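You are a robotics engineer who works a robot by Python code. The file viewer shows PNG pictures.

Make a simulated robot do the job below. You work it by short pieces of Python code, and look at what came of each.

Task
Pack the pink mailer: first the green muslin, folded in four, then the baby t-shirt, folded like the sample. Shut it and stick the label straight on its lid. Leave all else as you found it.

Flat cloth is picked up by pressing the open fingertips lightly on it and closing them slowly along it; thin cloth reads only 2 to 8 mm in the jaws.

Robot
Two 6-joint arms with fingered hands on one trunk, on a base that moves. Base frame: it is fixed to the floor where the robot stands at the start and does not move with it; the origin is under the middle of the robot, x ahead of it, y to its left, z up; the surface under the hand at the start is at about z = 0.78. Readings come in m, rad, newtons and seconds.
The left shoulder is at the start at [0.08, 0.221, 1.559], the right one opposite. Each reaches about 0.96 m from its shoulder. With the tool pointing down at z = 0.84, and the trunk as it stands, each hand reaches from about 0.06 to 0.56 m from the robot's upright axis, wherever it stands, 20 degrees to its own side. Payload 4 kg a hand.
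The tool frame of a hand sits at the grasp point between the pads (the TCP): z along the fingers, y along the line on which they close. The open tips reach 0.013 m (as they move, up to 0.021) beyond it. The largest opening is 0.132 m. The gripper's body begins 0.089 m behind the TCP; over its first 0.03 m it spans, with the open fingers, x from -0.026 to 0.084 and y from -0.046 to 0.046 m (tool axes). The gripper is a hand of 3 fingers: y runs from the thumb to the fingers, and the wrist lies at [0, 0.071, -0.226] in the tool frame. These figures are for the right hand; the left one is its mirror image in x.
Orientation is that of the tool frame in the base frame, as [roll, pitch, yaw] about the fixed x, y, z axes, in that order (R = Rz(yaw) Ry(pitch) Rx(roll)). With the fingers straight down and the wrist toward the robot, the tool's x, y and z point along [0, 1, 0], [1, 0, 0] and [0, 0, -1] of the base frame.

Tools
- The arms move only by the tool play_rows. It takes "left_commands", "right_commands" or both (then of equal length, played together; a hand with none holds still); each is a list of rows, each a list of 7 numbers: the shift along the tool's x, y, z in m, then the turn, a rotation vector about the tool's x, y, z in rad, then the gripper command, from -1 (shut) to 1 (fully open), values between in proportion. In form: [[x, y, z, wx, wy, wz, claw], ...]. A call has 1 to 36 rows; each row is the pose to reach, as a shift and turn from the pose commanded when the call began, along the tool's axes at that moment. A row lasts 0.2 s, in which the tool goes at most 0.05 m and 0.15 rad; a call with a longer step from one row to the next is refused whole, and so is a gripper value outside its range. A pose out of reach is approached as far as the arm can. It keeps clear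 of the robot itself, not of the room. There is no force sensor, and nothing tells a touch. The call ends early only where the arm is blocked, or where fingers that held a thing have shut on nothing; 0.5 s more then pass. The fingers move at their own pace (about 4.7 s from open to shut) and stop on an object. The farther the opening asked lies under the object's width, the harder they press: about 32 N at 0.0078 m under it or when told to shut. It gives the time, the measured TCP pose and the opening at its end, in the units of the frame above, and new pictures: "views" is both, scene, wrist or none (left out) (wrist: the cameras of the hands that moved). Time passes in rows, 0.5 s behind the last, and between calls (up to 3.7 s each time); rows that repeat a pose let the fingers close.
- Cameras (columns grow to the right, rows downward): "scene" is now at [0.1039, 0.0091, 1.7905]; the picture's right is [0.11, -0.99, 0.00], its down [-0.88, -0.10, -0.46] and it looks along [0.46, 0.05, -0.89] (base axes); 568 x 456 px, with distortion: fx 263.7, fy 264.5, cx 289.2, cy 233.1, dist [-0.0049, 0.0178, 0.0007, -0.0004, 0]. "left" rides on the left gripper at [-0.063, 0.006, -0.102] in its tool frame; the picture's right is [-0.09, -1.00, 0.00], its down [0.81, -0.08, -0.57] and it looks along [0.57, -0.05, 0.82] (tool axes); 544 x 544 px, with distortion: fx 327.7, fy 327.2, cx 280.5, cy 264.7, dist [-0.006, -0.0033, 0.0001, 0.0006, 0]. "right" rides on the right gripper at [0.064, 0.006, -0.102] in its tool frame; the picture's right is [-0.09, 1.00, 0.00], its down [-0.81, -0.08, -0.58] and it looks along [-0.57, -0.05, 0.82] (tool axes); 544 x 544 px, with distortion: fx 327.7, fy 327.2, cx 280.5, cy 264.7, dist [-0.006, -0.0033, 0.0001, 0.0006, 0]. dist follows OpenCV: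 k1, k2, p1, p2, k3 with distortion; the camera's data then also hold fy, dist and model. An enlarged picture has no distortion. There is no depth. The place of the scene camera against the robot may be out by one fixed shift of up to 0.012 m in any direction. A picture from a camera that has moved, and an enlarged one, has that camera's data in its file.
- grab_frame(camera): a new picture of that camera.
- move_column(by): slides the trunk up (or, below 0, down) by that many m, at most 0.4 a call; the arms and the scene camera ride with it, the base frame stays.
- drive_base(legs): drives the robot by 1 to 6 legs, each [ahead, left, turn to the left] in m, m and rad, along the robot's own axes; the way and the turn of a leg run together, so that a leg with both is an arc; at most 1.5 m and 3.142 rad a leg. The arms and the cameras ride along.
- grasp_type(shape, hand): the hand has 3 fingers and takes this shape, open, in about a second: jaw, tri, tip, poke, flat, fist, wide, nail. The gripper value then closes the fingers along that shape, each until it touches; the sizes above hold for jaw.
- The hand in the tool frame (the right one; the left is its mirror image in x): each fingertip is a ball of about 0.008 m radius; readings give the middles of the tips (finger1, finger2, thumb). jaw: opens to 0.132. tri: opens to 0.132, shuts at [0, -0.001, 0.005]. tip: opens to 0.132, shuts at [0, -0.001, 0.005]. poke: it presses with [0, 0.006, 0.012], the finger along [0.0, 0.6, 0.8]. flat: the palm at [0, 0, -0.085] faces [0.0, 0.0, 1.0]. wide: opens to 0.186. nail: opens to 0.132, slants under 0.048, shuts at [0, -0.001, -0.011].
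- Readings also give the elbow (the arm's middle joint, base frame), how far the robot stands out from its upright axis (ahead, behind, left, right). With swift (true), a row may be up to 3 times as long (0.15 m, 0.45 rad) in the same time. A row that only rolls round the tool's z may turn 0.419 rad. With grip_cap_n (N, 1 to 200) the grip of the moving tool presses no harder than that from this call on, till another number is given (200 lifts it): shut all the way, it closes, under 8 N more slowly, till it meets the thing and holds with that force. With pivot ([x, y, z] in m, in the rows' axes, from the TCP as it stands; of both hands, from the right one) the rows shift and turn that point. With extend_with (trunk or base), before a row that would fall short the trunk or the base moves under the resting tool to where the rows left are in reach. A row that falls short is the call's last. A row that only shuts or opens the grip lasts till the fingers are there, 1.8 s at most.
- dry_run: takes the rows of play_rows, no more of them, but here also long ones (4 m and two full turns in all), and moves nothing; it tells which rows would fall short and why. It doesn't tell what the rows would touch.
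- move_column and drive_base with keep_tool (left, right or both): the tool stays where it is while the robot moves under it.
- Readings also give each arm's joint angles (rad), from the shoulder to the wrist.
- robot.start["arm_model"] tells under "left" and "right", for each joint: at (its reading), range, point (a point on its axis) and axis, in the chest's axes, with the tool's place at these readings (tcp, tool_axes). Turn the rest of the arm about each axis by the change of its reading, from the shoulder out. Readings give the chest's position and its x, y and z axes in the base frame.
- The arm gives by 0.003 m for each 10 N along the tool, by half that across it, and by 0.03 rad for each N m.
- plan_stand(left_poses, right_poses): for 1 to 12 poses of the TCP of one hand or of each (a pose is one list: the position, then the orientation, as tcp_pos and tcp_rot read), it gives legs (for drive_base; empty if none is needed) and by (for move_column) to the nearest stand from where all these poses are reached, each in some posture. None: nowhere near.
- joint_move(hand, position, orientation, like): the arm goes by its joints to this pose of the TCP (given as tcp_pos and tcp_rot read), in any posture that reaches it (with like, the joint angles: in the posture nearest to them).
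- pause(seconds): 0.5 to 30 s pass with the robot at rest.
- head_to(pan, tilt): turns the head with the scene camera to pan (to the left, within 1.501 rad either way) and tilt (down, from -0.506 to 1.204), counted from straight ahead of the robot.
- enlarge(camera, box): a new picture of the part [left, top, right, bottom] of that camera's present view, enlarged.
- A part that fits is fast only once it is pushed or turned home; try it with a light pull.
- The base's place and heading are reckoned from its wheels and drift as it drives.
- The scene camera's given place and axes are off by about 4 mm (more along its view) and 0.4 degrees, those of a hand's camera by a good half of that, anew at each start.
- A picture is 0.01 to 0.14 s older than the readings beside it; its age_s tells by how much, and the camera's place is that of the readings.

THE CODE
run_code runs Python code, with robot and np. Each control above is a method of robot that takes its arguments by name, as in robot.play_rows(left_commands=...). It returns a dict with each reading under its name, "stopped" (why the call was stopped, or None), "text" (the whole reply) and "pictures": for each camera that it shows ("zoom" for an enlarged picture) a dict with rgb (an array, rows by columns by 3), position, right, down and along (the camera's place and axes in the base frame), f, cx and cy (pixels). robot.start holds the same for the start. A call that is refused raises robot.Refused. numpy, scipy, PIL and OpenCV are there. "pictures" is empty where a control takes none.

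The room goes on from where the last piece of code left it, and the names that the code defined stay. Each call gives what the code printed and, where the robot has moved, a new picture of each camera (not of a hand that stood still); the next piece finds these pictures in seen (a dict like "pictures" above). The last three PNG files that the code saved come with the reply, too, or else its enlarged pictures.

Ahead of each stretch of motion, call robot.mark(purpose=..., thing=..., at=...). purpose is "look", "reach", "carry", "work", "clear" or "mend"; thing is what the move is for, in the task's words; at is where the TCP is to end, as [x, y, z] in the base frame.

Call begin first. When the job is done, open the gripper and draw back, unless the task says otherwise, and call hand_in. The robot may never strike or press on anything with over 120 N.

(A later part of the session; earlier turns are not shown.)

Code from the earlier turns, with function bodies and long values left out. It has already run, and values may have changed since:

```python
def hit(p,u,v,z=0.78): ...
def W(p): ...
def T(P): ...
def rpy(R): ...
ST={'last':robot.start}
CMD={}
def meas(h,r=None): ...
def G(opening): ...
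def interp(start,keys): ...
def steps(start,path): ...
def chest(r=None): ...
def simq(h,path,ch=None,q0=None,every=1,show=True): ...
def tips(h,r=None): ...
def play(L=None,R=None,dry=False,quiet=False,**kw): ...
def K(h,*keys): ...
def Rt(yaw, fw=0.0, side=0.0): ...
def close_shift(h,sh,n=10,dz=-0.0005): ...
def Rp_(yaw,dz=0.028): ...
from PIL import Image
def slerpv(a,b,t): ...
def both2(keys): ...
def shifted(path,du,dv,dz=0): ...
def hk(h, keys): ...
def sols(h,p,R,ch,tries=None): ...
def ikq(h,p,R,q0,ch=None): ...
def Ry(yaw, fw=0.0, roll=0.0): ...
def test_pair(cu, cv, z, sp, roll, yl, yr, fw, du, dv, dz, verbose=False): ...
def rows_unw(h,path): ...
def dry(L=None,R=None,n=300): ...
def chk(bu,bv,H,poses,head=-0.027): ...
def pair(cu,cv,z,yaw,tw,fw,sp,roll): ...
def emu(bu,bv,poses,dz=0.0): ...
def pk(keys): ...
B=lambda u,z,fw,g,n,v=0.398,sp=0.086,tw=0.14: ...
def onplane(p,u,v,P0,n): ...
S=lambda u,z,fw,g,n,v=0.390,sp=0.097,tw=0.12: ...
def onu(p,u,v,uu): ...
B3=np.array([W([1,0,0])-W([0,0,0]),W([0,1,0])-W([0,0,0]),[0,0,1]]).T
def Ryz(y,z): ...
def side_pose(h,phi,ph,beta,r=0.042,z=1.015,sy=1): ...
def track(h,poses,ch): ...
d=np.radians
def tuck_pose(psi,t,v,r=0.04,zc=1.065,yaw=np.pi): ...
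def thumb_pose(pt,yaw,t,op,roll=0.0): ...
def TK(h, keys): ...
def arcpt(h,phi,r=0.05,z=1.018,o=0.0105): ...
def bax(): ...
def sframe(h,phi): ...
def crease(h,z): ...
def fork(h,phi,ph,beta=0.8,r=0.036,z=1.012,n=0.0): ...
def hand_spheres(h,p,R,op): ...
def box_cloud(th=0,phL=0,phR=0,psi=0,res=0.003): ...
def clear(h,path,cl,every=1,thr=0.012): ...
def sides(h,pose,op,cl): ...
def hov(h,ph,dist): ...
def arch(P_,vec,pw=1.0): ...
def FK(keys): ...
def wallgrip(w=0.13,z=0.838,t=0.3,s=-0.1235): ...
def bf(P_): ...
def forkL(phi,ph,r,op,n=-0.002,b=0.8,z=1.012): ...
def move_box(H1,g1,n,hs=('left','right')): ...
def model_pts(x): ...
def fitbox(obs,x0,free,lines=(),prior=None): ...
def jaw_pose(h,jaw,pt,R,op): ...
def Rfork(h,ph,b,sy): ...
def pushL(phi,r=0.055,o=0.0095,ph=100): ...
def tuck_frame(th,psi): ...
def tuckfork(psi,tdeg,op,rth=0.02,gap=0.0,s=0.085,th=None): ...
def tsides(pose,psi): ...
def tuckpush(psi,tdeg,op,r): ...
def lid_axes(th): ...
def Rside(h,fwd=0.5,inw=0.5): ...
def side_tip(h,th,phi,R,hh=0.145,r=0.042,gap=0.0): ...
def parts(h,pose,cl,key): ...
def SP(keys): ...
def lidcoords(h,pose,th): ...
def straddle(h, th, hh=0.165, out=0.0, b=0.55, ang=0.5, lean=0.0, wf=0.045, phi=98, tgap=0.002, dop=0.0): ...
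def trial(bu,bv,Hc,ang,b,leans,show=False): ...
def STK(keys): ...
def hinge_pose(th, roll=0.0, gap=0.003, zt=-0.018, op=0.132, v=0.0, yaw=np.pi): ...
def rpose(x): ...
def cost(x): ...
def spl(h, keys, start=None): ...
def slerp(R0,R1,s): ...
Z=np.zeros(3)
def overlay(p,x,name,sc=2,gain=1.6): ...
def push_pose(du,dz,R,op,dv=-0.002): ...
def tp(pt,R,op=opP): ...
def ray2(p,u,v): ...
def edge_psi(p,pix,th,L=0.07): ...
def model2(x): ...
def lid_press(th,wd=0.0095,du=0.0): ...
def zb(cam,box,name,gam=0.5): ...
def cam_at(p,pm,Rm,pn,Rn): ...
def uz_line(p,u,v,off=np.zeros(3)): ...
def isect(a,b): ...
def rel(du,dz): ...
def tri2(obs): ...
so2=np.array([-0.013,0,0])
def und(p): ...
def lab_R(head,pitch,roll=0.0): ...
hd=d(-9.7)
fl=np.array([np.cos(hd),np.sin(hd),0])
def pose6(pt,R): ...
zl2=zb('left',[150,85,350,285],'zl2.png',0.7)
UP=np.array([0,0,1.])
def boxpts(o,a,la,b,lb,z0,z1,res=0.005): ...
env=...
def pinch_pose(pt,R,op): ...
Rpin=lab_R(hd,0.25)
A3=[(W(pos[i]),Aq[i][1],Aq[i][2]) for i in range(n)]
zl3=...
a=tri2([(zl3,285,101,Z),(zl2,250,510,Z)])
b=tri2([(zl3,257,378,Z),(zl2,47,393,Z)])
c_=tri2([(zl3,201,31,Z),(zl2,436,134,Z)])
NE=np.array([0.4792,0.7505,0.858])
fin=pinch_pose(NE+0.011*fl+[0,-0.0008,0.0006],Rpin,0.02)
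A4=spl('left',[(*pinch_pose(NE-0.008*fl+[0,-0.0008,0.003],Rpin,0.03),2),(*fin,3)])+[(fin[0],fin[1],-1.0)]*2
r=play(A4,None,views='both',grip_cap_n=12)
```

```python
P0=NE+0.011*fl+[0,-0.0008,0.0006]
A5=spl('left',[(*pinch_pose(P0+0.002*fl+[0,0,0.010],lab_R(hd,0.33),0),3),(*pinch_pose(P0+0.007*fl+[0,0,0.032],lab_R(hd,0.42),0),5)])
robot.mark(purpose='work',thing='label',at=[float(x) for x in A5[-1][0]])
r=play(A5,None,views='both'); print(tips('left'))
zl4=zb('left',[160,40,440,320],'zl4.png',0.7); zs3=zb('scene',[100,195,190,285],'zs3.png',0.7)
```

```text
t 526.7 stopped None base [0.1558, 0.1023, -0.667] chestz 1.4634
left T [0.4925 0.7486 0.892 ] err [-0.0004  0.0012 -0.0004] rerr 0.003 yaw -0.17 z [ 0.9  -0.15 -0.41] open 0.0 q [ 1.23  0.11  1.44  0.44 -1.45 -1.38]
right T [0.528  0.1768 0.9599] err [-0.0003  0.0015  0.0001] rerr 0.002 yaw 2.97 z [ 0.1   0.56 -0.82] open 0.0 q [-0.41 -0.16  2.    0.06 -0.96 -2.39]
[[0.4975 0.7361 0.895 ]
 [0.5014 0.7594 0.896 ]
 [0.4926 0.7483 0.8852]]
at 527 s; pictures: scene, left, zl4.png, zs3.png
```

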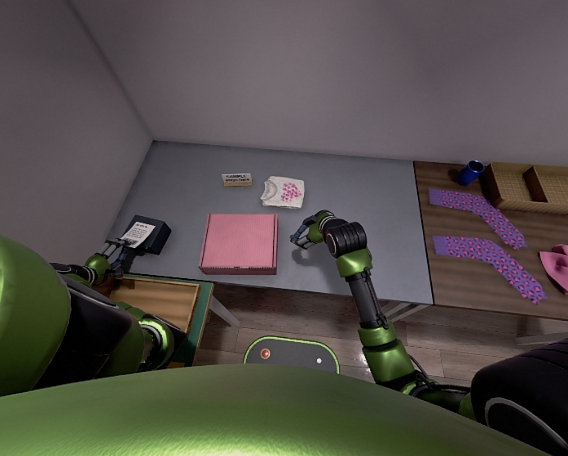

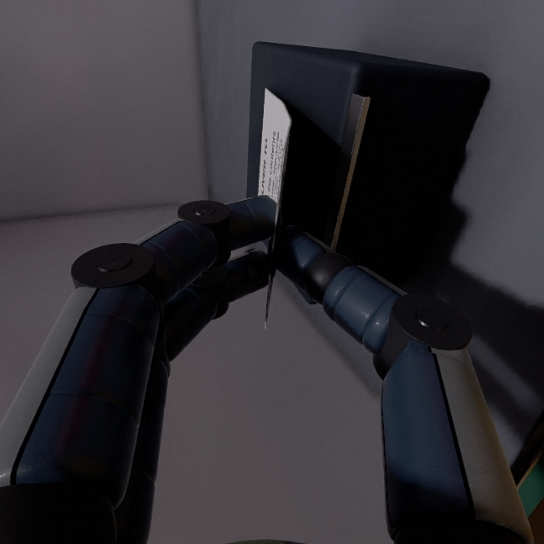

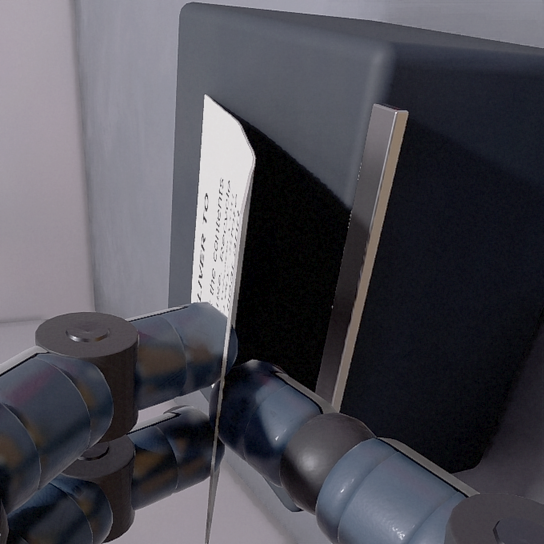

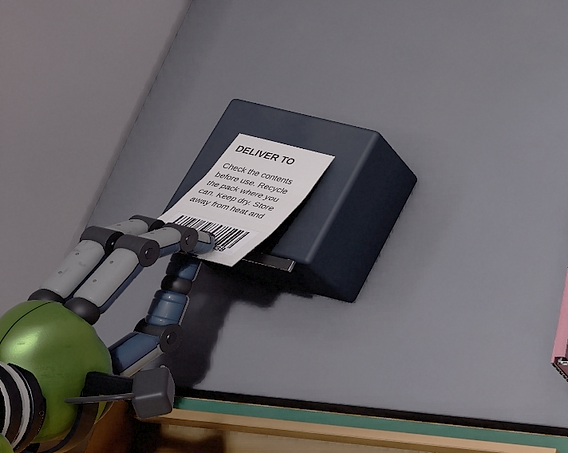

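```python
A6=spl('left',[(*pinch_pose(P0+0.017*fl+[0,0,0.055],lab_R(hd,0.45),0),4),(*pinch_pose(P0+0.024*fl+[0,0,0.095],lab_R(hd,0.42),0),5)])
robot.mark(purpose='carry',thing='label',at=[float(x) for x in A6[-1][0]])
r=play(A6,None,views='both'); print(tips('left'))
zl4=zb('left',[160,40,440,320],'zl4.png',0.7); zs3=zb('scene',[90,190,180,280],'zs3.png',0.7)
```

```text
t 529.7 stopped None base [0.1558, 0.1023, -0.667] chestz 1.4634
left T [0.5089 0.7459 0.9551] err [-0.0008  0.0014 -0.0003] rerr 0.003 yaw -0.17 z [ 0.9  -0.15 -0.41] open 0.0 q [ 1.19  0.12  1.62  0.44 -1.6  -1.27]
right T [0.5277 0.1767 0.9601] err [-0.0006  0.0014  0.0003] rerr 0.002 yaw 2.97 z [ 0.1   0.56 -0.82] open 0.0 q [-0.41 -0.16  2.01  0.06 -0.96 -2.39]
[[0.5138 0.7334 0.9582]
 [0.5176 0.7568 0.9594]
 [0.509  0.7457 0.9483]]
at 530 s; pictures: scene, left, zl4.png, zs3.png
```

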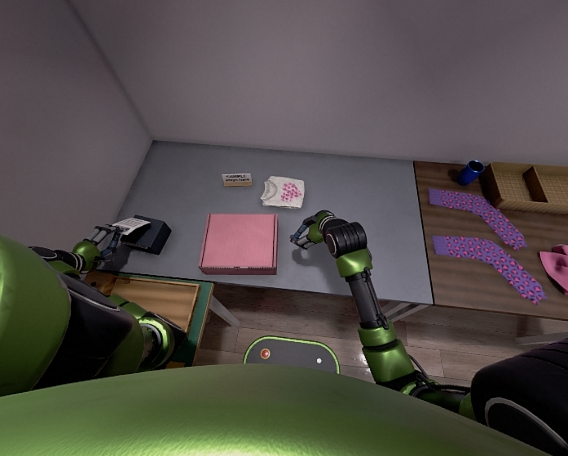

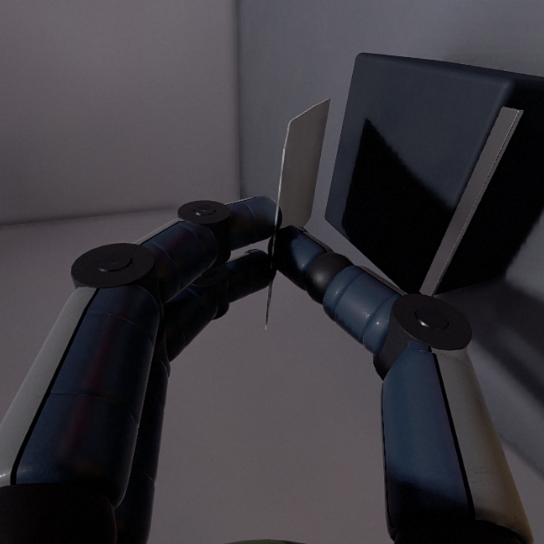

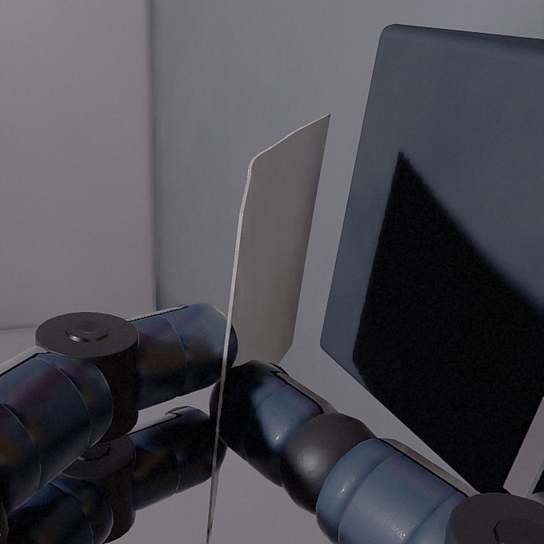

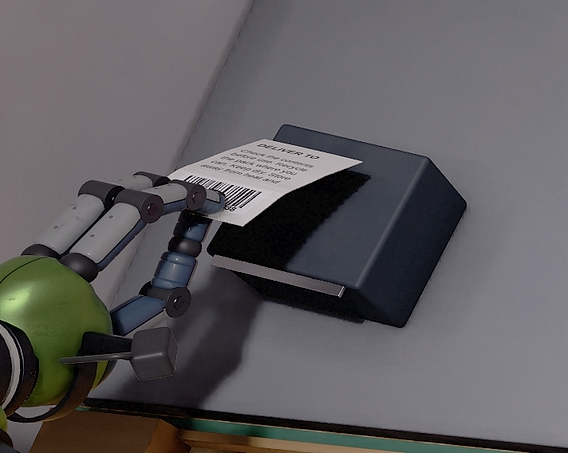

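```python
pm,Rm=meas('left')
so3=so2+np.array([-0.003,0.0,0])
for nm,a,b in [('farR',(330,114),(362,161)),('farL',(289,358),(256,139)),('nearR',(241,212),(243,226))]:
    X,e=tri2([(zl4,*a,Z),(zs3,*b,so3)]); print(nm,np.round(X,4),e,'tool',np.round(Rm.T@(W(X)-pm),4))
# from the hand camera alone, with the right edge in the plane x=-0.039
def toolray(p,u,v):
    o=Rm.T@(np.array(p['position'])-pm); dd=Rm.T@(np.array(p['along'])+(u-p['cx'])/p['f']*np.array(p['right'])+(v-p['cy'])/p['f']*np.array(p['down'])); return o,dd
for u,v in [(330,114),(300,130),(254,156),(247,175),(241,212)]:
    o,dd=toolray(zl4,u,v); print((u,v),np.round(o+dd*(-0.038-o[0])/dd[0],4))
for u,v in [(289,358),(280,370)]:
    o,dd=toolray(zl4,u,v); print((u,v),np.round(o+dd*(0.038-o[0])/dd[0],4))
```

```text
farR [0.5839 0.6945 0.8899] [0.0015, 0.0015] tool [-0.0381 -0.0262  0.1019]
farL [0.5939 0.772  0.8931] [0.0012, 0.0012] tool [ 0.04   -0.0244  0.0978]
nearR [0.4956 0.7092 0.9593] [0.0012, 0.0012] tool [-0.0384  0.001  -0.008 ]
(330, 114) [-0.038  -0.0241  0.095 ]
(300, 130) [-0.038  -0.0129  0.0637]
(254, 156) [-0.038  -0.001   0.0289]
(247, 175) [-0.038   0.0006  0.0127]
(241, 212) [-0.038   0.0018 -0.0101]
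(289, 358) [ 0.038  -0.023   0.0918]
(280, 370) [ 0.038  -0.0194  0.0828]
at 530 s; pictures: none, as the robot has not moved
```

```python
gb=d(3.55); fb=np.array([np.cos(gb),np.sin(gb),0]); lb=np.array([-fb[1],fb[0],0]); LC=np.array([0.5535,0.378,0.861])
FE=LC+0.057*fb
hov=pinch_pose(FE-0.0876*fb+[0,0,0.043+0.02],lab_R(gb,0.22),0)
A7=spl('left',[(*pinch_pose([0.520,0.57,0.955],lab_R(d(-3),0.32),0),8),(*hov,9)])
Rdab=Rt(3.25,0.0,0.0)
def dab_pose(s,h,side=0.0,R=None):
    R=Rdab if R is None else R
    return W(FE-s*fb+side*lb+[0,0,h+0.008])-R@np.array([0,0,0.0045]),R,-1.0
B2=[tuple(CMD['right'])]*5+spl('right',[(*dab_pose(0.016,0.06,-0.085,Rt(3.25,0,0.15)),12)])
simq('left',A7,every=4); simq('right',B2+interp(B2[-1],[(*dab_pose(0.016,0.0),5)]),every=17); print(steps(CMD['left'],A7),steps(CMD['right'],B2))
fin=pinch_pose(FE-0.097*fb+[0,0,0.031],lab_R(gb,0.42),0); back=pinch_pose(FE-0.135*fb+[0,0,0.036],lab_R(gb,0.42),0.012)
dry(A7+interp(hov,[(*fin,5),(*fin,3),(*back,3)]),B2+interp(B2[-1],[(*B2[-1],3),(*dab_pose(0.016,0.0),5)]))
```

```text
l 3 [ 1.08 -0.12  1.85  0.45 -1.51 -1.12] err 0.0000 elb [0.15 0.38 1.09] wr [0.33 0.68 1.1 ]
l 7 [ 0.9  -0.34  2.01  0.44 -1.33 -0.93] err 0.0000 elb [0.1  0.32 1.1 ] wr [0.32 0.58 1.09]
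l 11 [ 0.57 -0.52  2.08  0.33 -1.05 -0.62] err 0.0000 elb [0.02 0.31 1.12] wr [0.32 0.48 1.08]
l 15 [ 0.04 -0.59  2.03 -0.05 -0.81  0.08] err 0.0000 elb [-0.02  0.39  1.13] wr [0.32 0.39 1.05]
l 16 [-0.11 -0.58  2.01 -0.19 -0.8   0.31] err 0.0000 elb [-0.01  0.42  1.13] wr [0.31 0.36 1.04]
r 16 [-0.71  0.33  1.45 -0.28 -1.11 -2.5 ] err 0.0000 elb [0.26 0.04 1.12] wr [0.53 0.25 1.16]
r 21 [-0.88  0.59  0.87 -0.54 -0.97 -2.22] err 0.0000 elb [0.3  0.13 1.17] wr [0.52 0.37 1.1 ]
(np.float64(0.02216777043599895), 0.01960091687541219) (np.float64(0.011821823074058536), 0.04453033743537901)
left hand would fall short: row 10, 11, 12, 13, 14, 15, 16, 17, 18, 19, 20, 21, 22, 23, 24, 25, 26, 27, 28 (row 10: the arm would meet the robot's body; short by 0.018 m and 0.017 rad; another posture of the arm reaches the last pose; with extend_with the robot looks for a place from which the rows
at 532 s; pictures: scene
```

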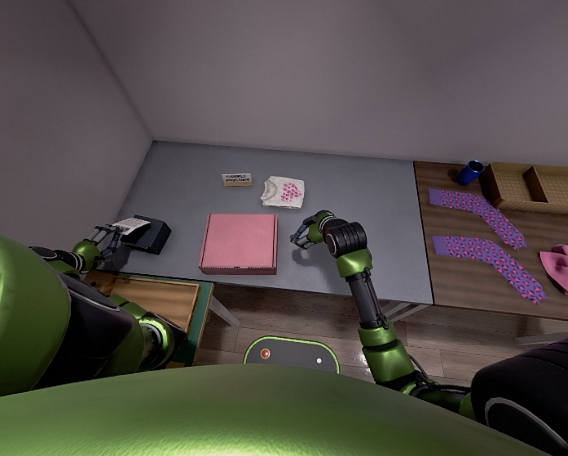

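```python
A7=spl('left',[(*pinch_pose([0.552,0.61,0.96],lab_R(d(-4),0.35),0),7),(*pinch_pose([0.568,0.46,0.95],lab_R(d(1),0.27),0),6),(*hov,7)])
B2=[tuple(CMD['right'])]*8+spl('right',[(*dab_pose(0.016,0.06,-0.095,Rt(3.25,0,0.15)),12)])
simq('left',A7,every=3)
ok=dry(A7+interp(hov,[(*fin,5),(*fin,3),(*back,3)]),B2+interp(B2[-1],[(*B2[-1],3),(*dab_pose(0.016,0.0),5)]))
if ok:
    robot.mark(purpose='carry',thing='label',at=[float(x) for x in A7[-1][0]])
    r=play(A7,B2,views='both')
    zs4=zb('scene',[185,195,295,290],'zs4.png',0.8)
```

```text
l 2 [ 1.08 -0.01  1.75  0.44 -1.55 -1.13] err 0.0000 elb [0.17 0.42 1.09] wr [0.35 0.72 1.11]
l 5 [ 0.95 -0.14  1.88  0.42 -1.45 -0.98] err 0.0000 elb [0.15 0.38 1.09] wr [0.36 0.65 1.11]
l 8 [ 0.75 -0.29  1.98  0.38 -1.29 -0.78] err 0.0000 elb [0.1  0.34 1.09] wr [0.36 0.57 1.1 ]
l 11 [ 0.45 -0.41  2.03  0.25 -1.08 -0.45] err 0.0000 elb [0.05 0.34 1.1 ] wr [0.37 0.48 1.08]
l 14 [ 0.21 -0.47  2.03  0.09 -0.95 -0.16] err 0.0000 elb [0.02 0.37 1.11] wr [0.36 0.42 1.07]
l 17 [ 0.   -0.53  2.02 -0.08 -0.85  0.13] err 0.0000 elb [-0.    0.4   1.12] wr [0.34 0.38 1.06]
l 19 [-0.11 -0.58  2.01 -0.19 -0.8   0.31] err 0.0000 elb [-0.01  0.42  1.13] wr [0.31 0.36 1.04]
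left hand would fall short: row 12, 13, 14, 15, 16, 17, 18, 19, 20, 21, 22, 23, 24, 25, 26, 27, 28, 29, 30, 31 (row 12: the arm would meet the robot's body; short by 0.005 m and 0.0 rad; another posture of the arm reaches the last pose; with extend_with the robot looks for a place from which the row
at 534 s; pictures: scene
```

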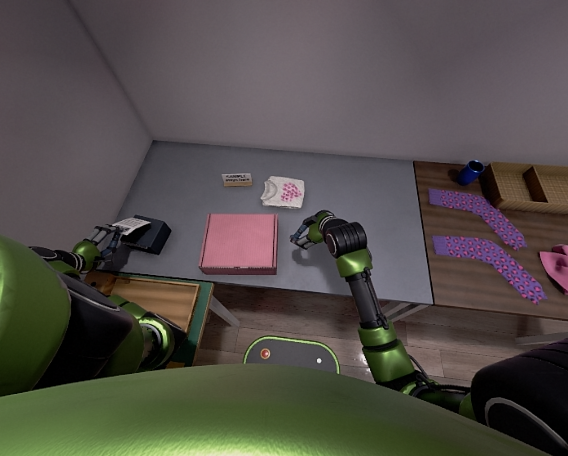

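```python
c,A=chest()
def lat(path):
    res=simq('left',path,show=False); E=np.array([A.T@(x[2][3]-c) for x in res]); return E
best=None
for ub in (0.58,0.60,0.62,0.64):
  for pt in (0.32,0.45):
    A7=spl('left',[(*pinch_pose([0.51+(ub-0.51)*0.7,0.61,0.965],lab_R(d(-4),(pt+0.42)/2),0),7),(*pinch_pose([ub,0.46,0.96],lab_R(d(1),pt),0),6),(*pinch_pose([0.53+(ub-0.53)*0.55,0.39,0.942],lab_R(gb,(pt+0.22)/2),0),4),(*hov,4)])
    E=lat(A7); m=E[:,0]<0.03; print(ub,pt,'min lateral %.3f'%E[m,1].min(),np.round(E[m][np.argmin(E[m,1])],3))
```

```text
0.58 0.32 min lateral 0.176 [ 0.003  0.176 -0.367]
0.58 0.45 min lateral 0.188 [ 0.018  0.188 -0.371]
0.6 0.32 min lateral 0.187 [ 0.016  0.187 -0.37 ]
0.6 0.45 min lateral 0.199 [ 0.023  0.199 -0.372]
0.62 0.32 min lateral 0.198 [ 0.021  0.198 -0.372]
0.62 0.45 min lateral 0.208 [ 0.019  0.208 -0.372]
0.64 0.32 min lateral 0.208 [ 0.019  0.208 -0.372]
0.64 0.45 min lateral 0.213 [ 0.017  0.213 -0.372]
at 534 s; pictures: none, as the robot has not moved
```

```python
ub,pt=0.61,0.42
A7=spl('left',[(*pinch_pose([0.51+(ub-0.51)*0.7,0.61,0.965],lab_R(d(-4),(pt+0.42)/2),0),7),(*pinch_pose([ub,0.46,0.96],lab_R(d(1),pt),0),6),(*pinch_pose([0.53+(ub-0.53)*0.55,0.39,0.942],lab_R(gb,(pt+0.22)/2),0),4),(*hov,4)])
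B2=[tuple(CMD['right'])]*11+spl('right',[(*dab_pose(0.016,0.06,-0.11,Rt(3.25,0,0.15)),10)])
ok=dry(A7+interp(hov,[(*fin,4),(*fin,3),(*back,3)]),B2+interp(B2[-1],[(*B2[-1],2),(*dab_pose(0.016,0.0),5)]))
if ok:
    robot.mark(purpose='carry',thing='label',at=[float(x) for x in A7[-1][0]])
    r=play(A7,B2,views='both')
    zs4=zb('scene',[185,195,295,290],'zs4.png',0.8)
```

```text
dry ok
t 541.2 stopped None base [0.1558, 0.1023, -0.667] chestz 1.4634
left T [0.5184 0.377  0.9248] err [-0.0002  0.0012 -0.0002] rerr 0.003 yaw 0.07 z [ 0.97  0.06 -0.22] open 0.0 q [-0.11 -0.58  2.01 -0.18 -0.8   0.3 ]
right T [0.6011 0.2715 0.9339] err [-0.0001  0.0014  0.0005] rerr 0.004 yaw -3.03 z [ 0.    0.15 -0.99] open 0.0 q [-0.67  0.28  1.52 -0.25 -1.12 -2.54]
at 541 s; pictures: scene, right, left, zs4.png
```

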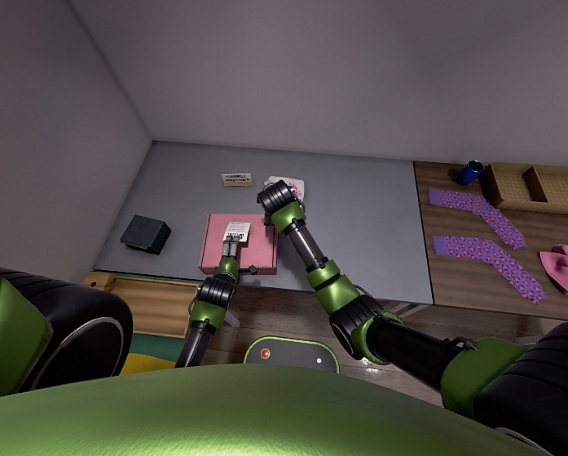

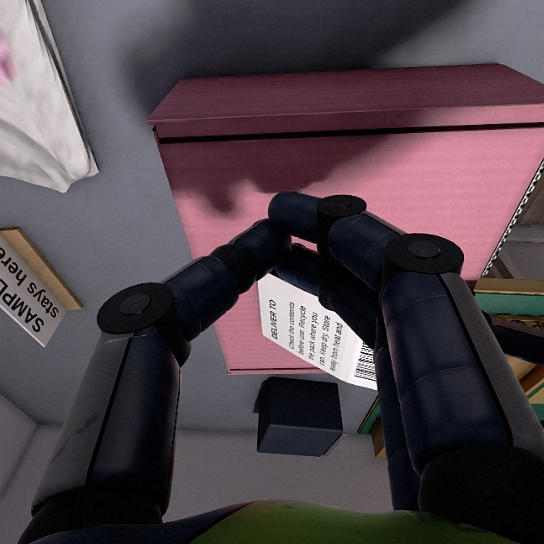

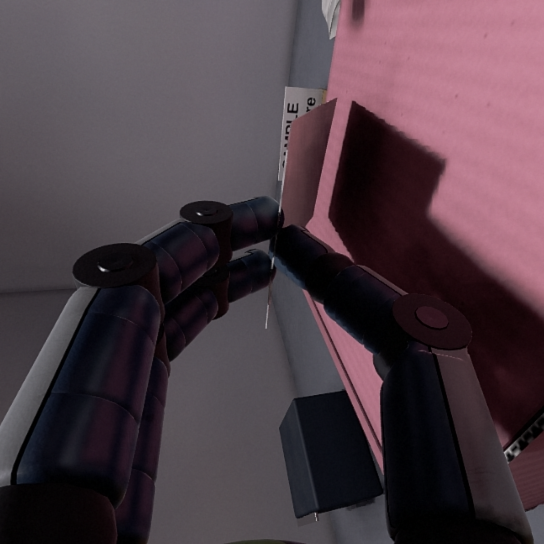

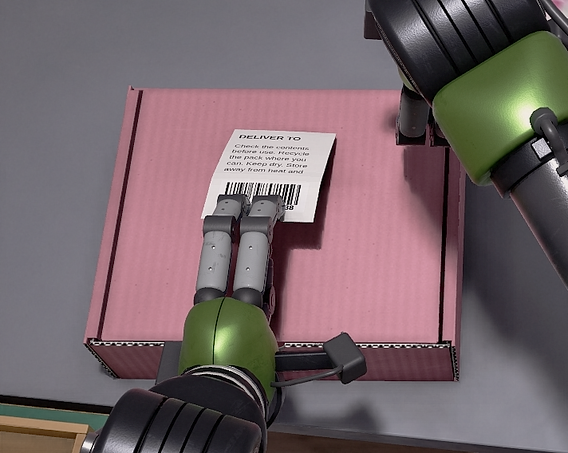

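```python
zs5=zb('scene',[212,208,262,250],'zs5.png',0.9); zr5=zb('right',[215,255,385,425],'zr5.png',0.8); zl5=zb('left',[230,80,400,250],'zl5.png',0.7)
```

```text
at 544 s; pictures: zs5.png, zr5.png, zl5.png
```

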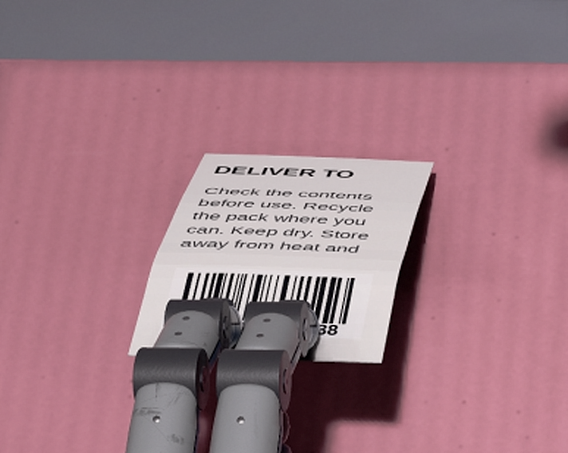

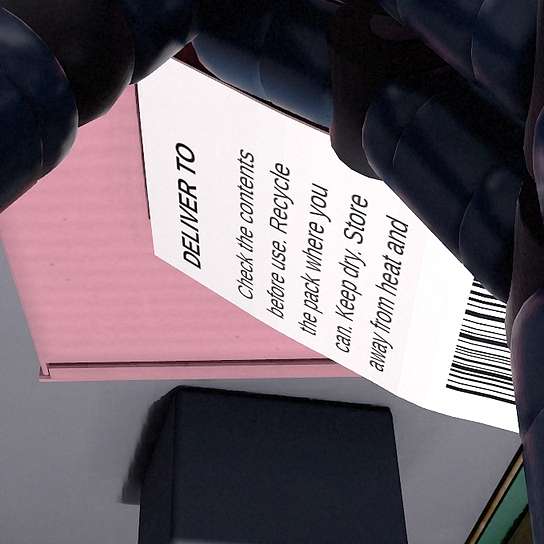

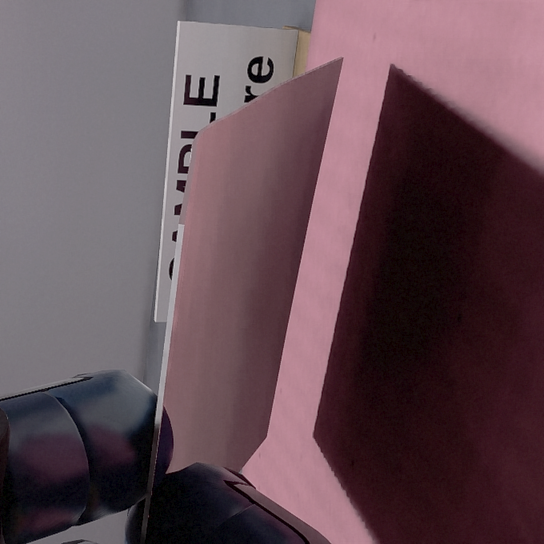

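```python
def rayT(p,u,v):
    dd=B3.T@(np.array(p['along'])+(u-p['cx'])/p['f']*np.array(p['right'])+(v-p['cy'])/p['f']*np.array(p['down'])); return dd/np.linalg.norm(dd)
def pln(p,a,b):
    n_=np.cross(rayT(p,*a),rayT(p,*b)); return n_/np.linalg.norm(n_)
ns=pln(zs5,(204,153),(434,162)); nl=pln(zl5,(343,58),(266,438)); nr=pln(zr5,(138,85),(155,256))
for nm,N in (('all',[ns,nl,nr]),('s,l',[ns,nl]),('r,l',[nr,nl])):
    v_=np.linalg.svd(np.array(N))[2][-1]; v_*=np.sign(v_[1]); print(nm,'yaw %.2f roll %.2f'%(np.degrees(np.arctan2(-v_[0],v_[1])),np.degrees(np.arcsin(v_[2]))))
nh=pln(zs5,(5,59),(560,62)); v_=np.cross(nh,UP); v_*=np.sign(v_[1]); print('hinge yaw',np.degrees(np.arctan2(-v_[0],v_[1])))
print(tri2([(zl5,266,438,Z),(zr5,155,256,Z)]),tri2([(zl5,343,58,Z),(zs5,434,162,so3)]),tri2([(zl5,266,438,Z),(zs5,204,153,so3)]))
pr=seen['right']; print('box',np.round([T(hit(pr,u,v,0.860)) for u,v in [(149,121),(227,374)]],4))
```

```text
all yaw 2.24 roll 1.40
s,l yaw 2.09 roll 1.30
r,l yaw 2.29 roll 1.39
hinge yaw 3.5671165404412046
(array([0.6133, 0.4215, 0.8737]), [0.0017, 0.0017]) (array([0.6105, 0.3441, 0.8756]), [0.0004, 0.0004]) (array([0.608 , 0.4195, 0.8772]), [0.0003, 0.0003])
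box [[0.6674 0.2548 0.86  ]
 [0.6534 0.5098 0.86  ]]
at 544 s; pictures: none, as the robot has not moved
```

```python
gc_=gb+d(1.3); fc=np.array([np.cos(gc_),np.sin(gc_),0]); rl=d(-1.35)
PF=T(hov[0]+hov[1]@np.array([0,0,0.0045])); FEh=PF+0.0876*fb; FEh[2]=0.861; FEh[1]-=0.0015; print(FEh,FE)
tch=pinch_pose(FEh-0.0876*fc+[0,0,0.0485],lab_R(gc_,0.22,rl),0)
mid=pinch_pose(FEh-0.0935*fc+[0,0,0.039],lab_R(gc_,0.31,rl),0)
fin=pinch_pose(FEh-0.097*fc+[0,0,0.031],lab_R(gc_,0.42,rl),0)
A8=spl('left',[(*tch,4),(*mid,3),(*fin,3)])
B3_=[tuple(CMD['right'])]*2+spl('right',[(*dab_pose(0.014,0.04,-0.035,Rt(3.25,0,0.05)),5),(*dab_pose(0.014,0.012),4)])
clear('left',A8,{'lid':env['box']},thr=0.012)
if dry(A8,B3_):
    robot.mark(purpose='carry',thing='label',at=[float(x) for x in A8[-1][0]])
    r=play(A8,B3_,views='both'); print(tips('right'))
    zs4=zb('scene',[185,195,295,290],'zs4.png',0.8)
```

```text
[0.6104 0.38   0.861 ] [0.6104 0.3815 0.861 ]
l 3  lid:th2 0.012
l 4  lid:th2 0.009
l 5  lid:th2 0.008
l 6  lid:th2 0.007
l 7  lid:th2 0.006
l 8  lid:th2 0.006
l 9  lid:th2 0.005
dry ok
t 549.1 stopped None base [0.1558, 0.1023, -0.667] chestz 1.4634
left T [0.5091 0.3723 0.8944] err [-0.0006  0.0007  0.0006] rerr 0.006 yaw 0.14 z [ 0.91  0.06 -0.41] open 0.0 q [-0.11 -0.54  2.02 -0.09 -1.02  0.27]
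right T [0.5961 0.3812 0.8857] err [-0.0003  0.0005  0.0002] rerr 0.003 yaw -3.03 z [ 0. -0. -1.] open 0.0 q [-0.88  0.58  0.93 -0.53 -1.02 -2.25]
[[0.5929 0.3683 0.8811]
 [0.5913 0.3931 0.8801]
 [0.6002 0.3817 0.8819]]
at 549 s; pictures: scene, right, left, zs4.png
```

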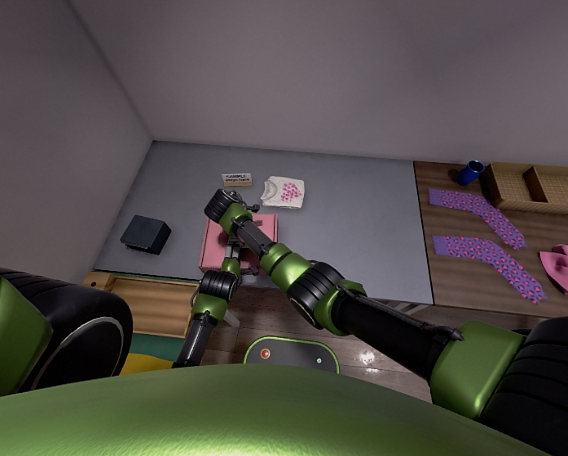

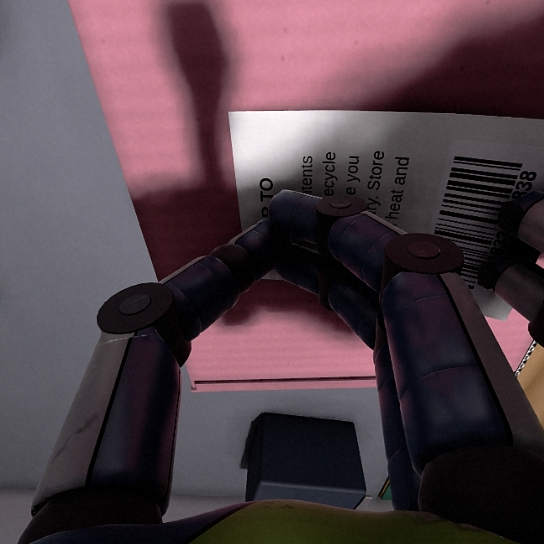

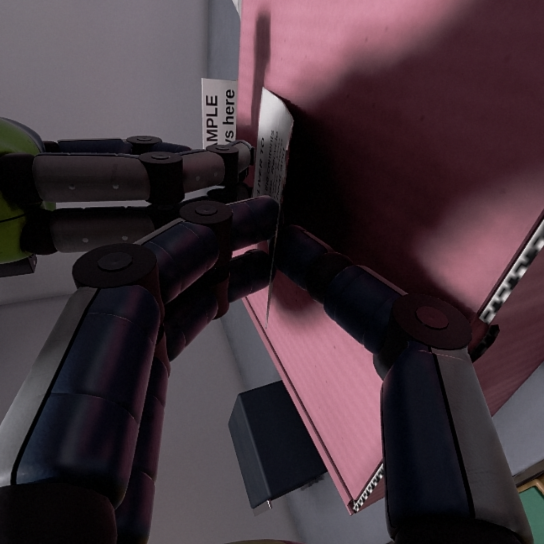

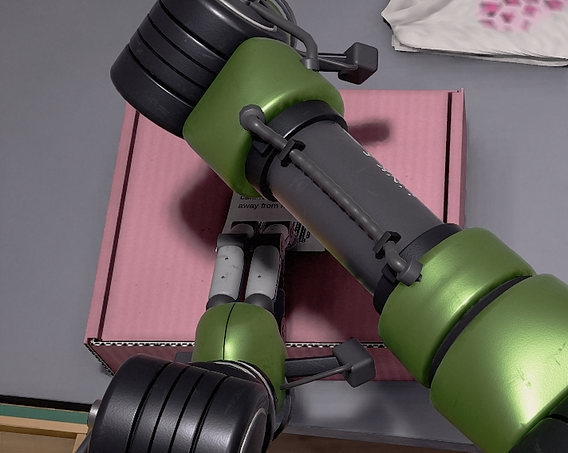

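```python
pr=seen['right']
zr6=zb('right',[60,60,300,300],'zr6.png',0.6); zl6=zb('left',[210,60,370,220],'zl6.png',0.6)
def yaw_lat(p,a,b):
    v_=np.cross(pln(p,a,b),UP); v_*=np.sign(v_[1]); return round(float(np.degrees(np.arctan2(-v_[0],v_[1]))),2)
print('far edge',yaw_lat(pr,(229,111),(243,232)),'hinge',yaw_lat(pr,(70,1),(158,280)))
print(T(hit(pr,229,111,0.8615)))
```

```text
far edge 3.02 hinge 3.02
[0.6157 0.3405 0.8615]
at 552 s; pictures: zr6.png, zl6.png
```

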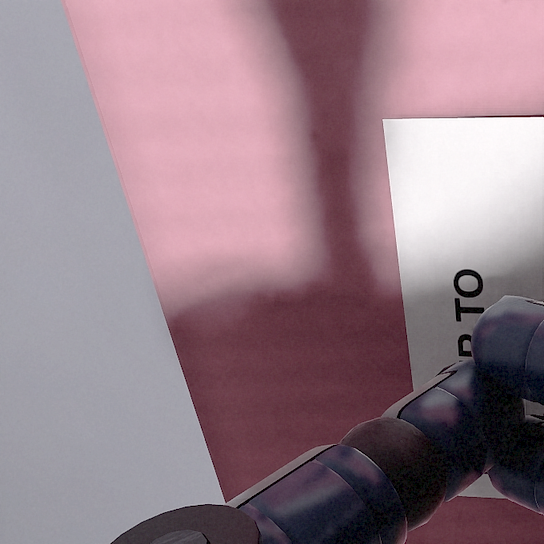

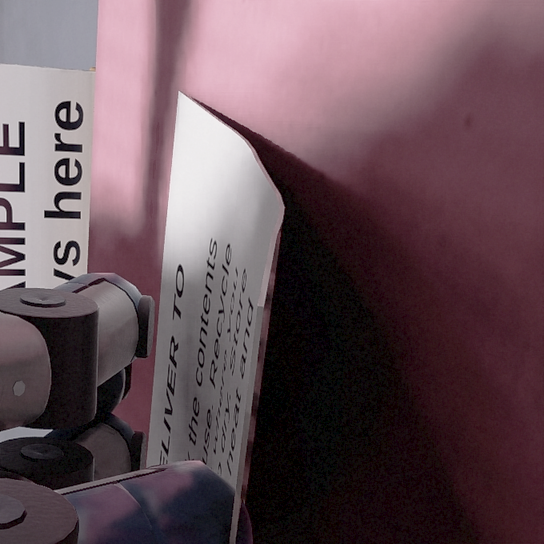

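```python
B4=K('right',(*dab_pose(0.013,0.003),2),(*dab_pose(0.013,-0.003),2))
robot.mark(purpose='work',thing='label',at=[float(x) for x in B4[-1][0]])
r=play(None,B4,quiet=False); print(tips('right'))
pc,Rc,_=CMD['left']
A9=K('left',(pc+B3@[0,0,0.002],None,G(0.014),3),(pc+B3@(-0.015*fb+[0,0,0.003]),None,G(0.018),3),(pc+B3@(-0.04*fb+[0,0,0.006]),None,G(0.022),3))
robot.mark(purpose='clear',thing='label',at=[float(x) for x in A9[-1][0]])
r=play(A9,None,views='both'); print(tips('right'))
pr=robot.grab_frame(camera='right')['pictures']['right']; Image.fromarray(pr['rgb']).save('r.png')
zl6=zb('left',[200,40,420,260],'zl6.png',0.6)
```

```text
t 553.1 stopped None base [0.1558, 0.1022, -0.667] chestz 1.4635
left T [0.5096 0.372  0.8942] err [-0.      0.0005  0.0004] rerr 0.005 yaw 0.14 z [ 0.91  0.06 -0.41] open 0.0 q [-0.11 -0.54  2.01 -0.09 -1.02  0.27]
right T [0.5984 0.3826 0.8736] err [0.001  0.0019 0.0031] rerr 0.003 yaw -3.03 z [ 0. -0. -1.] open 0.0 q [-0.88  0.6   0.86 -0.54 -0.97 -2.22]
[[0.5968 0.3699 0.8695]
 [0.5947 0.394  0.8694]
 [0.6004 0.383  0.8703]]
t 556.4 stopped None base [0.1558, 0.1023, -0.667] chestz 1.4634
left T [0.4687 0.3699 0.9002] err [-0.001   0.0009  0.0004] rerr 0.007 yaw 0.14 z [ 0.91  0.06 -0.41] open 0.0236 q [-0.17 -0.65  2.08 -0.13 -0.99  0.34]
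right T [0.5974 0.3826 0.8732] err [0.     0.0019 0.0027] rerr 0.003 yaw -3.03 z [ 0. -0. -1.] open 0.0 q [-0.88  0.6   0.86 -0.54 -0.97 -2.22]
[[0.5958 0.37   0.8691]
 [0.5937 0.3941 0.869 ]
 [0.5997 0.3831 0.8716]]
at 556 s; pictures: scene, right, left, r.png, zl6.png
```

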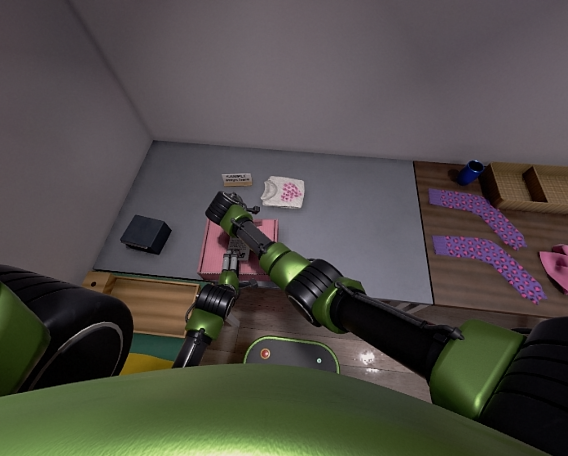

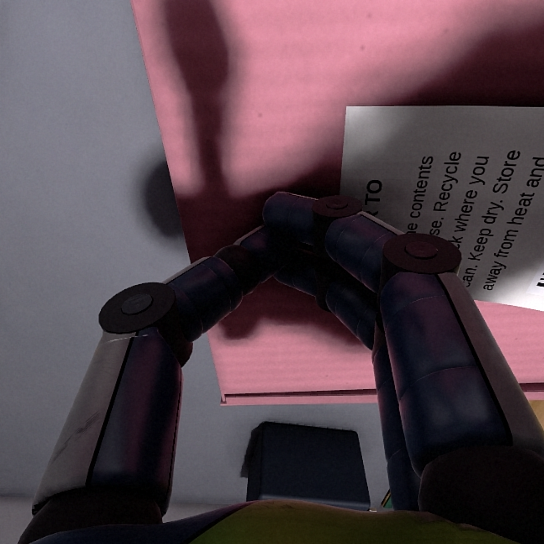

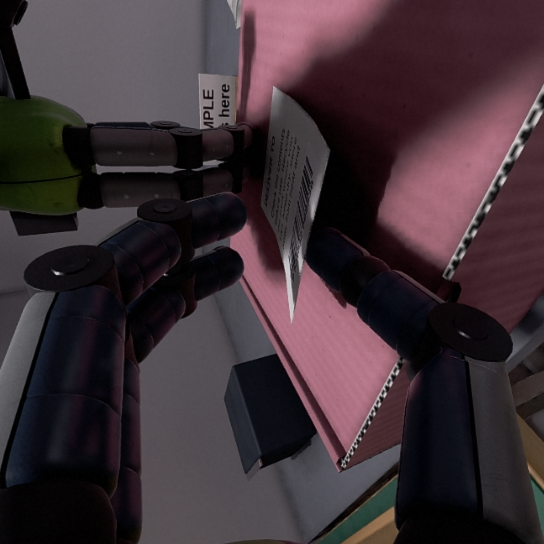

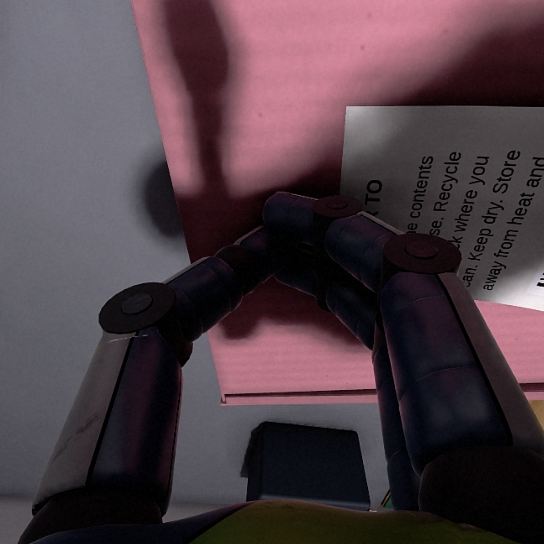

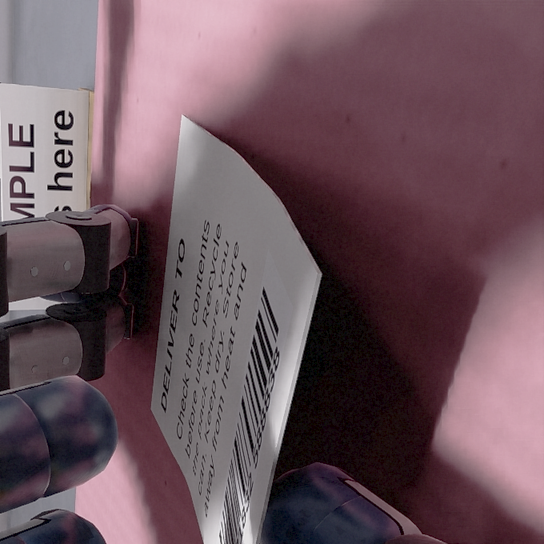

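```python
pl=seen['left']; print(tips('left'))
print('far edge yaw',yaw_lat(pr,(346,106),(339,195)),'hinge',yaw_lat(pr,(132,1),(190,255)))
print('far right corner',T(hit(pr,346,106,0.8615)),'hinge pts',T(hit(pr,132,1,0.861)),T(hit(pr,221,403,0.860)))
print(tri2([(pr,346,106,Z),(zl6,182,115,Z)]))
zs4=zb('scene',[185,200,295,295],'zs4.png',0.7)
zl7=zb('left',[265,170,385,290],'zl7.png',0.5)
```

```text
[[0.4822 0.3591 0.9154]
 [0.4796 0.3833 0.9154]
 [0.4647 0.3686 0.8803]]
far edge yaw 2.59 hinge 2.81
far right corner [0.5779 0.3376 0.8615] hinge pts [0.6398 0.3122 0.861 ] [0.6323 0.5048 0.86  ]
(array([0.5779, 0.3382, 0.8617]), [0.0005, 0.0005])
at 556 s; pictures: zs4.png, zl7.png
```

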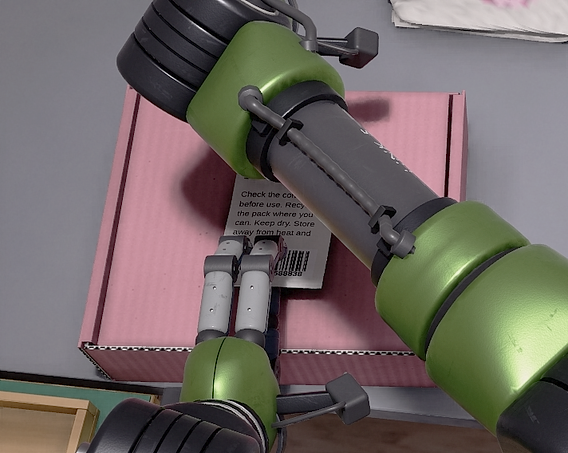

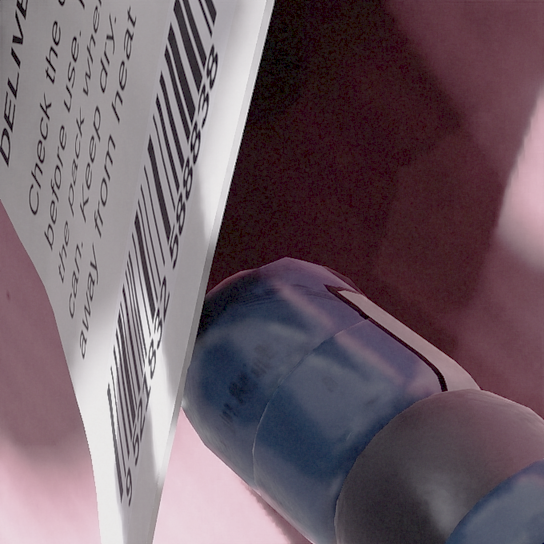

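```python
FRc=np.array([0.5779,0.338,0.8617]); g2=d(2.7); f2=np.array([np.cos(g2),np.sin(g2),0]); l2=np.array([-f2[1],f2[0],0])
zl8=zb('left',[260,75,350,165],'zl8.png',0.5)
for u,v in [(182,115),(215,137),(243,158),(270,193),(287,216),(322,273)]:
    o=T(zl6['position']);dd=rayT(zl6,u,v); P_=o+dd*((FRc-o)@l2)/(dd@l2); print(np.round([(P_-FRc)@f2,P_[2]],4))
print('thumb',(tips('left')[2]-FRc)@f2,tips('left')[2][2], ST['last']['left_fingertips'])
```

```text
[-0.0052  0.8641]
[-0.0297  0.8669]
[-0.0492  0.8699]
[-0.0755  0.878 ]
[-0.089   0.8822]
[-0.1143  0.8912]
thumb -0.11166680982363329 0.8802867322182555 [[-0.0122, 0.0187, 0.0054], [0.0121, 0.019, 0.0046], [-0.0004, -0.0199, 0.0043]]
at 556 s; pictures: zl8.png
```

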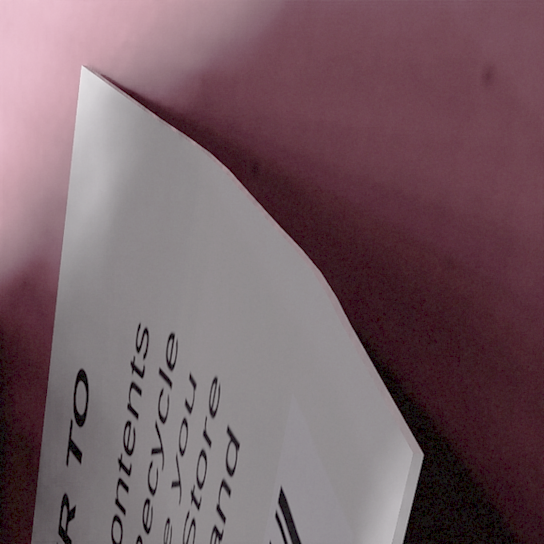

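```python
FE=FRc+0.038*l2; FE[2]=0.861; fb,lb=f2,l2
pc,Rc,_=CMD['right']
B5=spl('right',[(pc+B3@[-0.002,0,0.011],Rc,-1,2),(*dab_pose(0.012,0.009),3),(*dab_pose(0.013,-0.0035),3)])
B5+= [B5[-1]]*2
robot.mark(purpose='mend',thing='label',at=[float(x) for x in B5[-1][0]])
r=play(None,B5,views='wrist'); print(tips('right'))
zl8=zb('left',[200,40,420,260],'zl8.png',0.5)
pr0=r['pictures']['right']; print(T(hit(pr0,132,1,0.861)))
```

```text
t 559.0 stopped None base [0.1558, 0.1023, -0.667] chestz 1.4634
left T [0.4689 0.3699 0.9   ] err [-0.0008  0.0009  0.0002] rerr 0.007 yaw 0.14 z [ 0.91  0.06 -0.41] open 0.0236 q [-0.17 -0.65  2.08 -0.13 -0.99  0.34]
right T [0.5626 0.3771 0.8727] err [-0.0005  0.0017  0.0027] rerr 0.002 yaw -3.03 z [ 0. -0. -1.] open 0.0 q [-0.92  0.5   1.03 -0.54 -1.05 -2.22]
[[0.561  0.3644 0.8686]
 [0.5589 0.3885 0.8685]
 [0.564  0.3777 0.8708]]
[0.6048 0.3066 0.861 ]
at 559 s; pictures: scene, right, zl8.png
```

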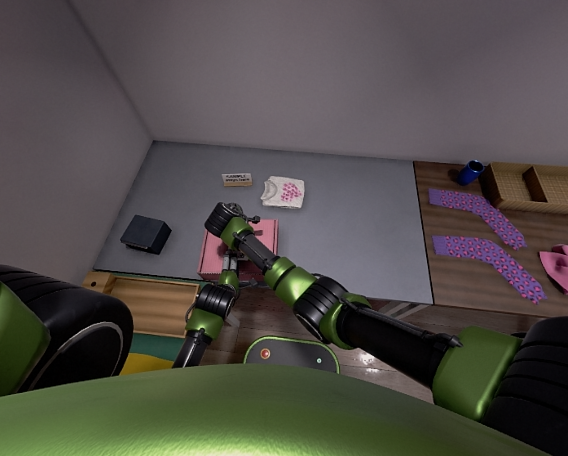

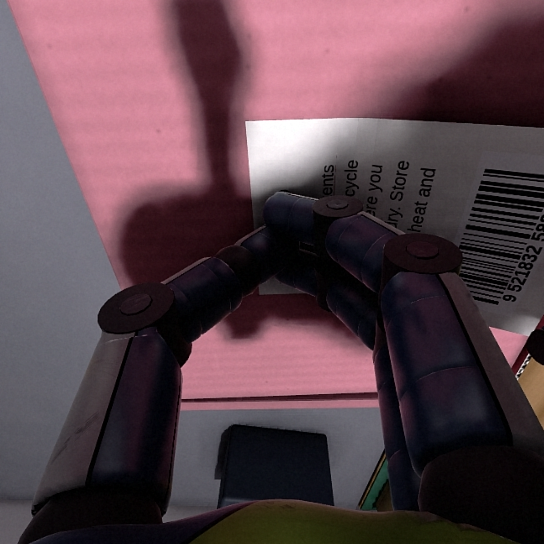

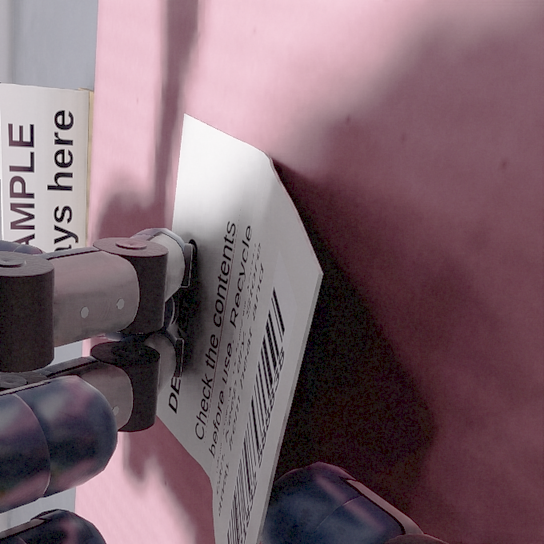

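```python
pc,Rc,gc=CMD['left']
A10=K('left',(pc+B3@(-0.007*fb+[0,0,-0.002]),None,None,4))
robot.mark(purpose='clear',thing='label',at=[float(x) for x in A10[-1][0]])
r=play(A10,None,views='both'); print(tips('left')); print(tips('right'))
pr=robot.grab_frame(camera='right')['pictures']['right']; Image.fromarray(pr['rgb']).save('r.png')
zl8=zb('left',[200,40,420,260],'zl8.png',0.5)
```

```text
t 561.2 stopped None base [0.1558, 0.1023, -0.667] chestz 1.4634
left T [0.4625 0.3702 0.898 ] err [-0.0002  0.0015  0.0002] rerr 0.007 yaw 0.14 z [ 0.91  0.06 -0.41] open 0.0226 q [-0.17 -0.66  2.08 -0.13 -0.98  0.35]
right T [0.5634 0.3773 0.8736] err [0.0003 0.0019 0.0036] rerr 0.003 yaw -3.03 z [ 0. -0. -1.] open 0.0 q [-0.92  0.5   1.03 -0.54 -1.05 -2.22]
[[0.476  0.3594 0.9132]
 [0.4734 0.3836 0.9132]
 [0.458  0.369  0.8778]]
[[0.5607 0.3643 0.869 ]
 [0.5595 0.3901 0.8686]
 [0.5663 0.3777 0.8703]]
at 561 s; pictures: scene, left, r.png, zl8.png
```

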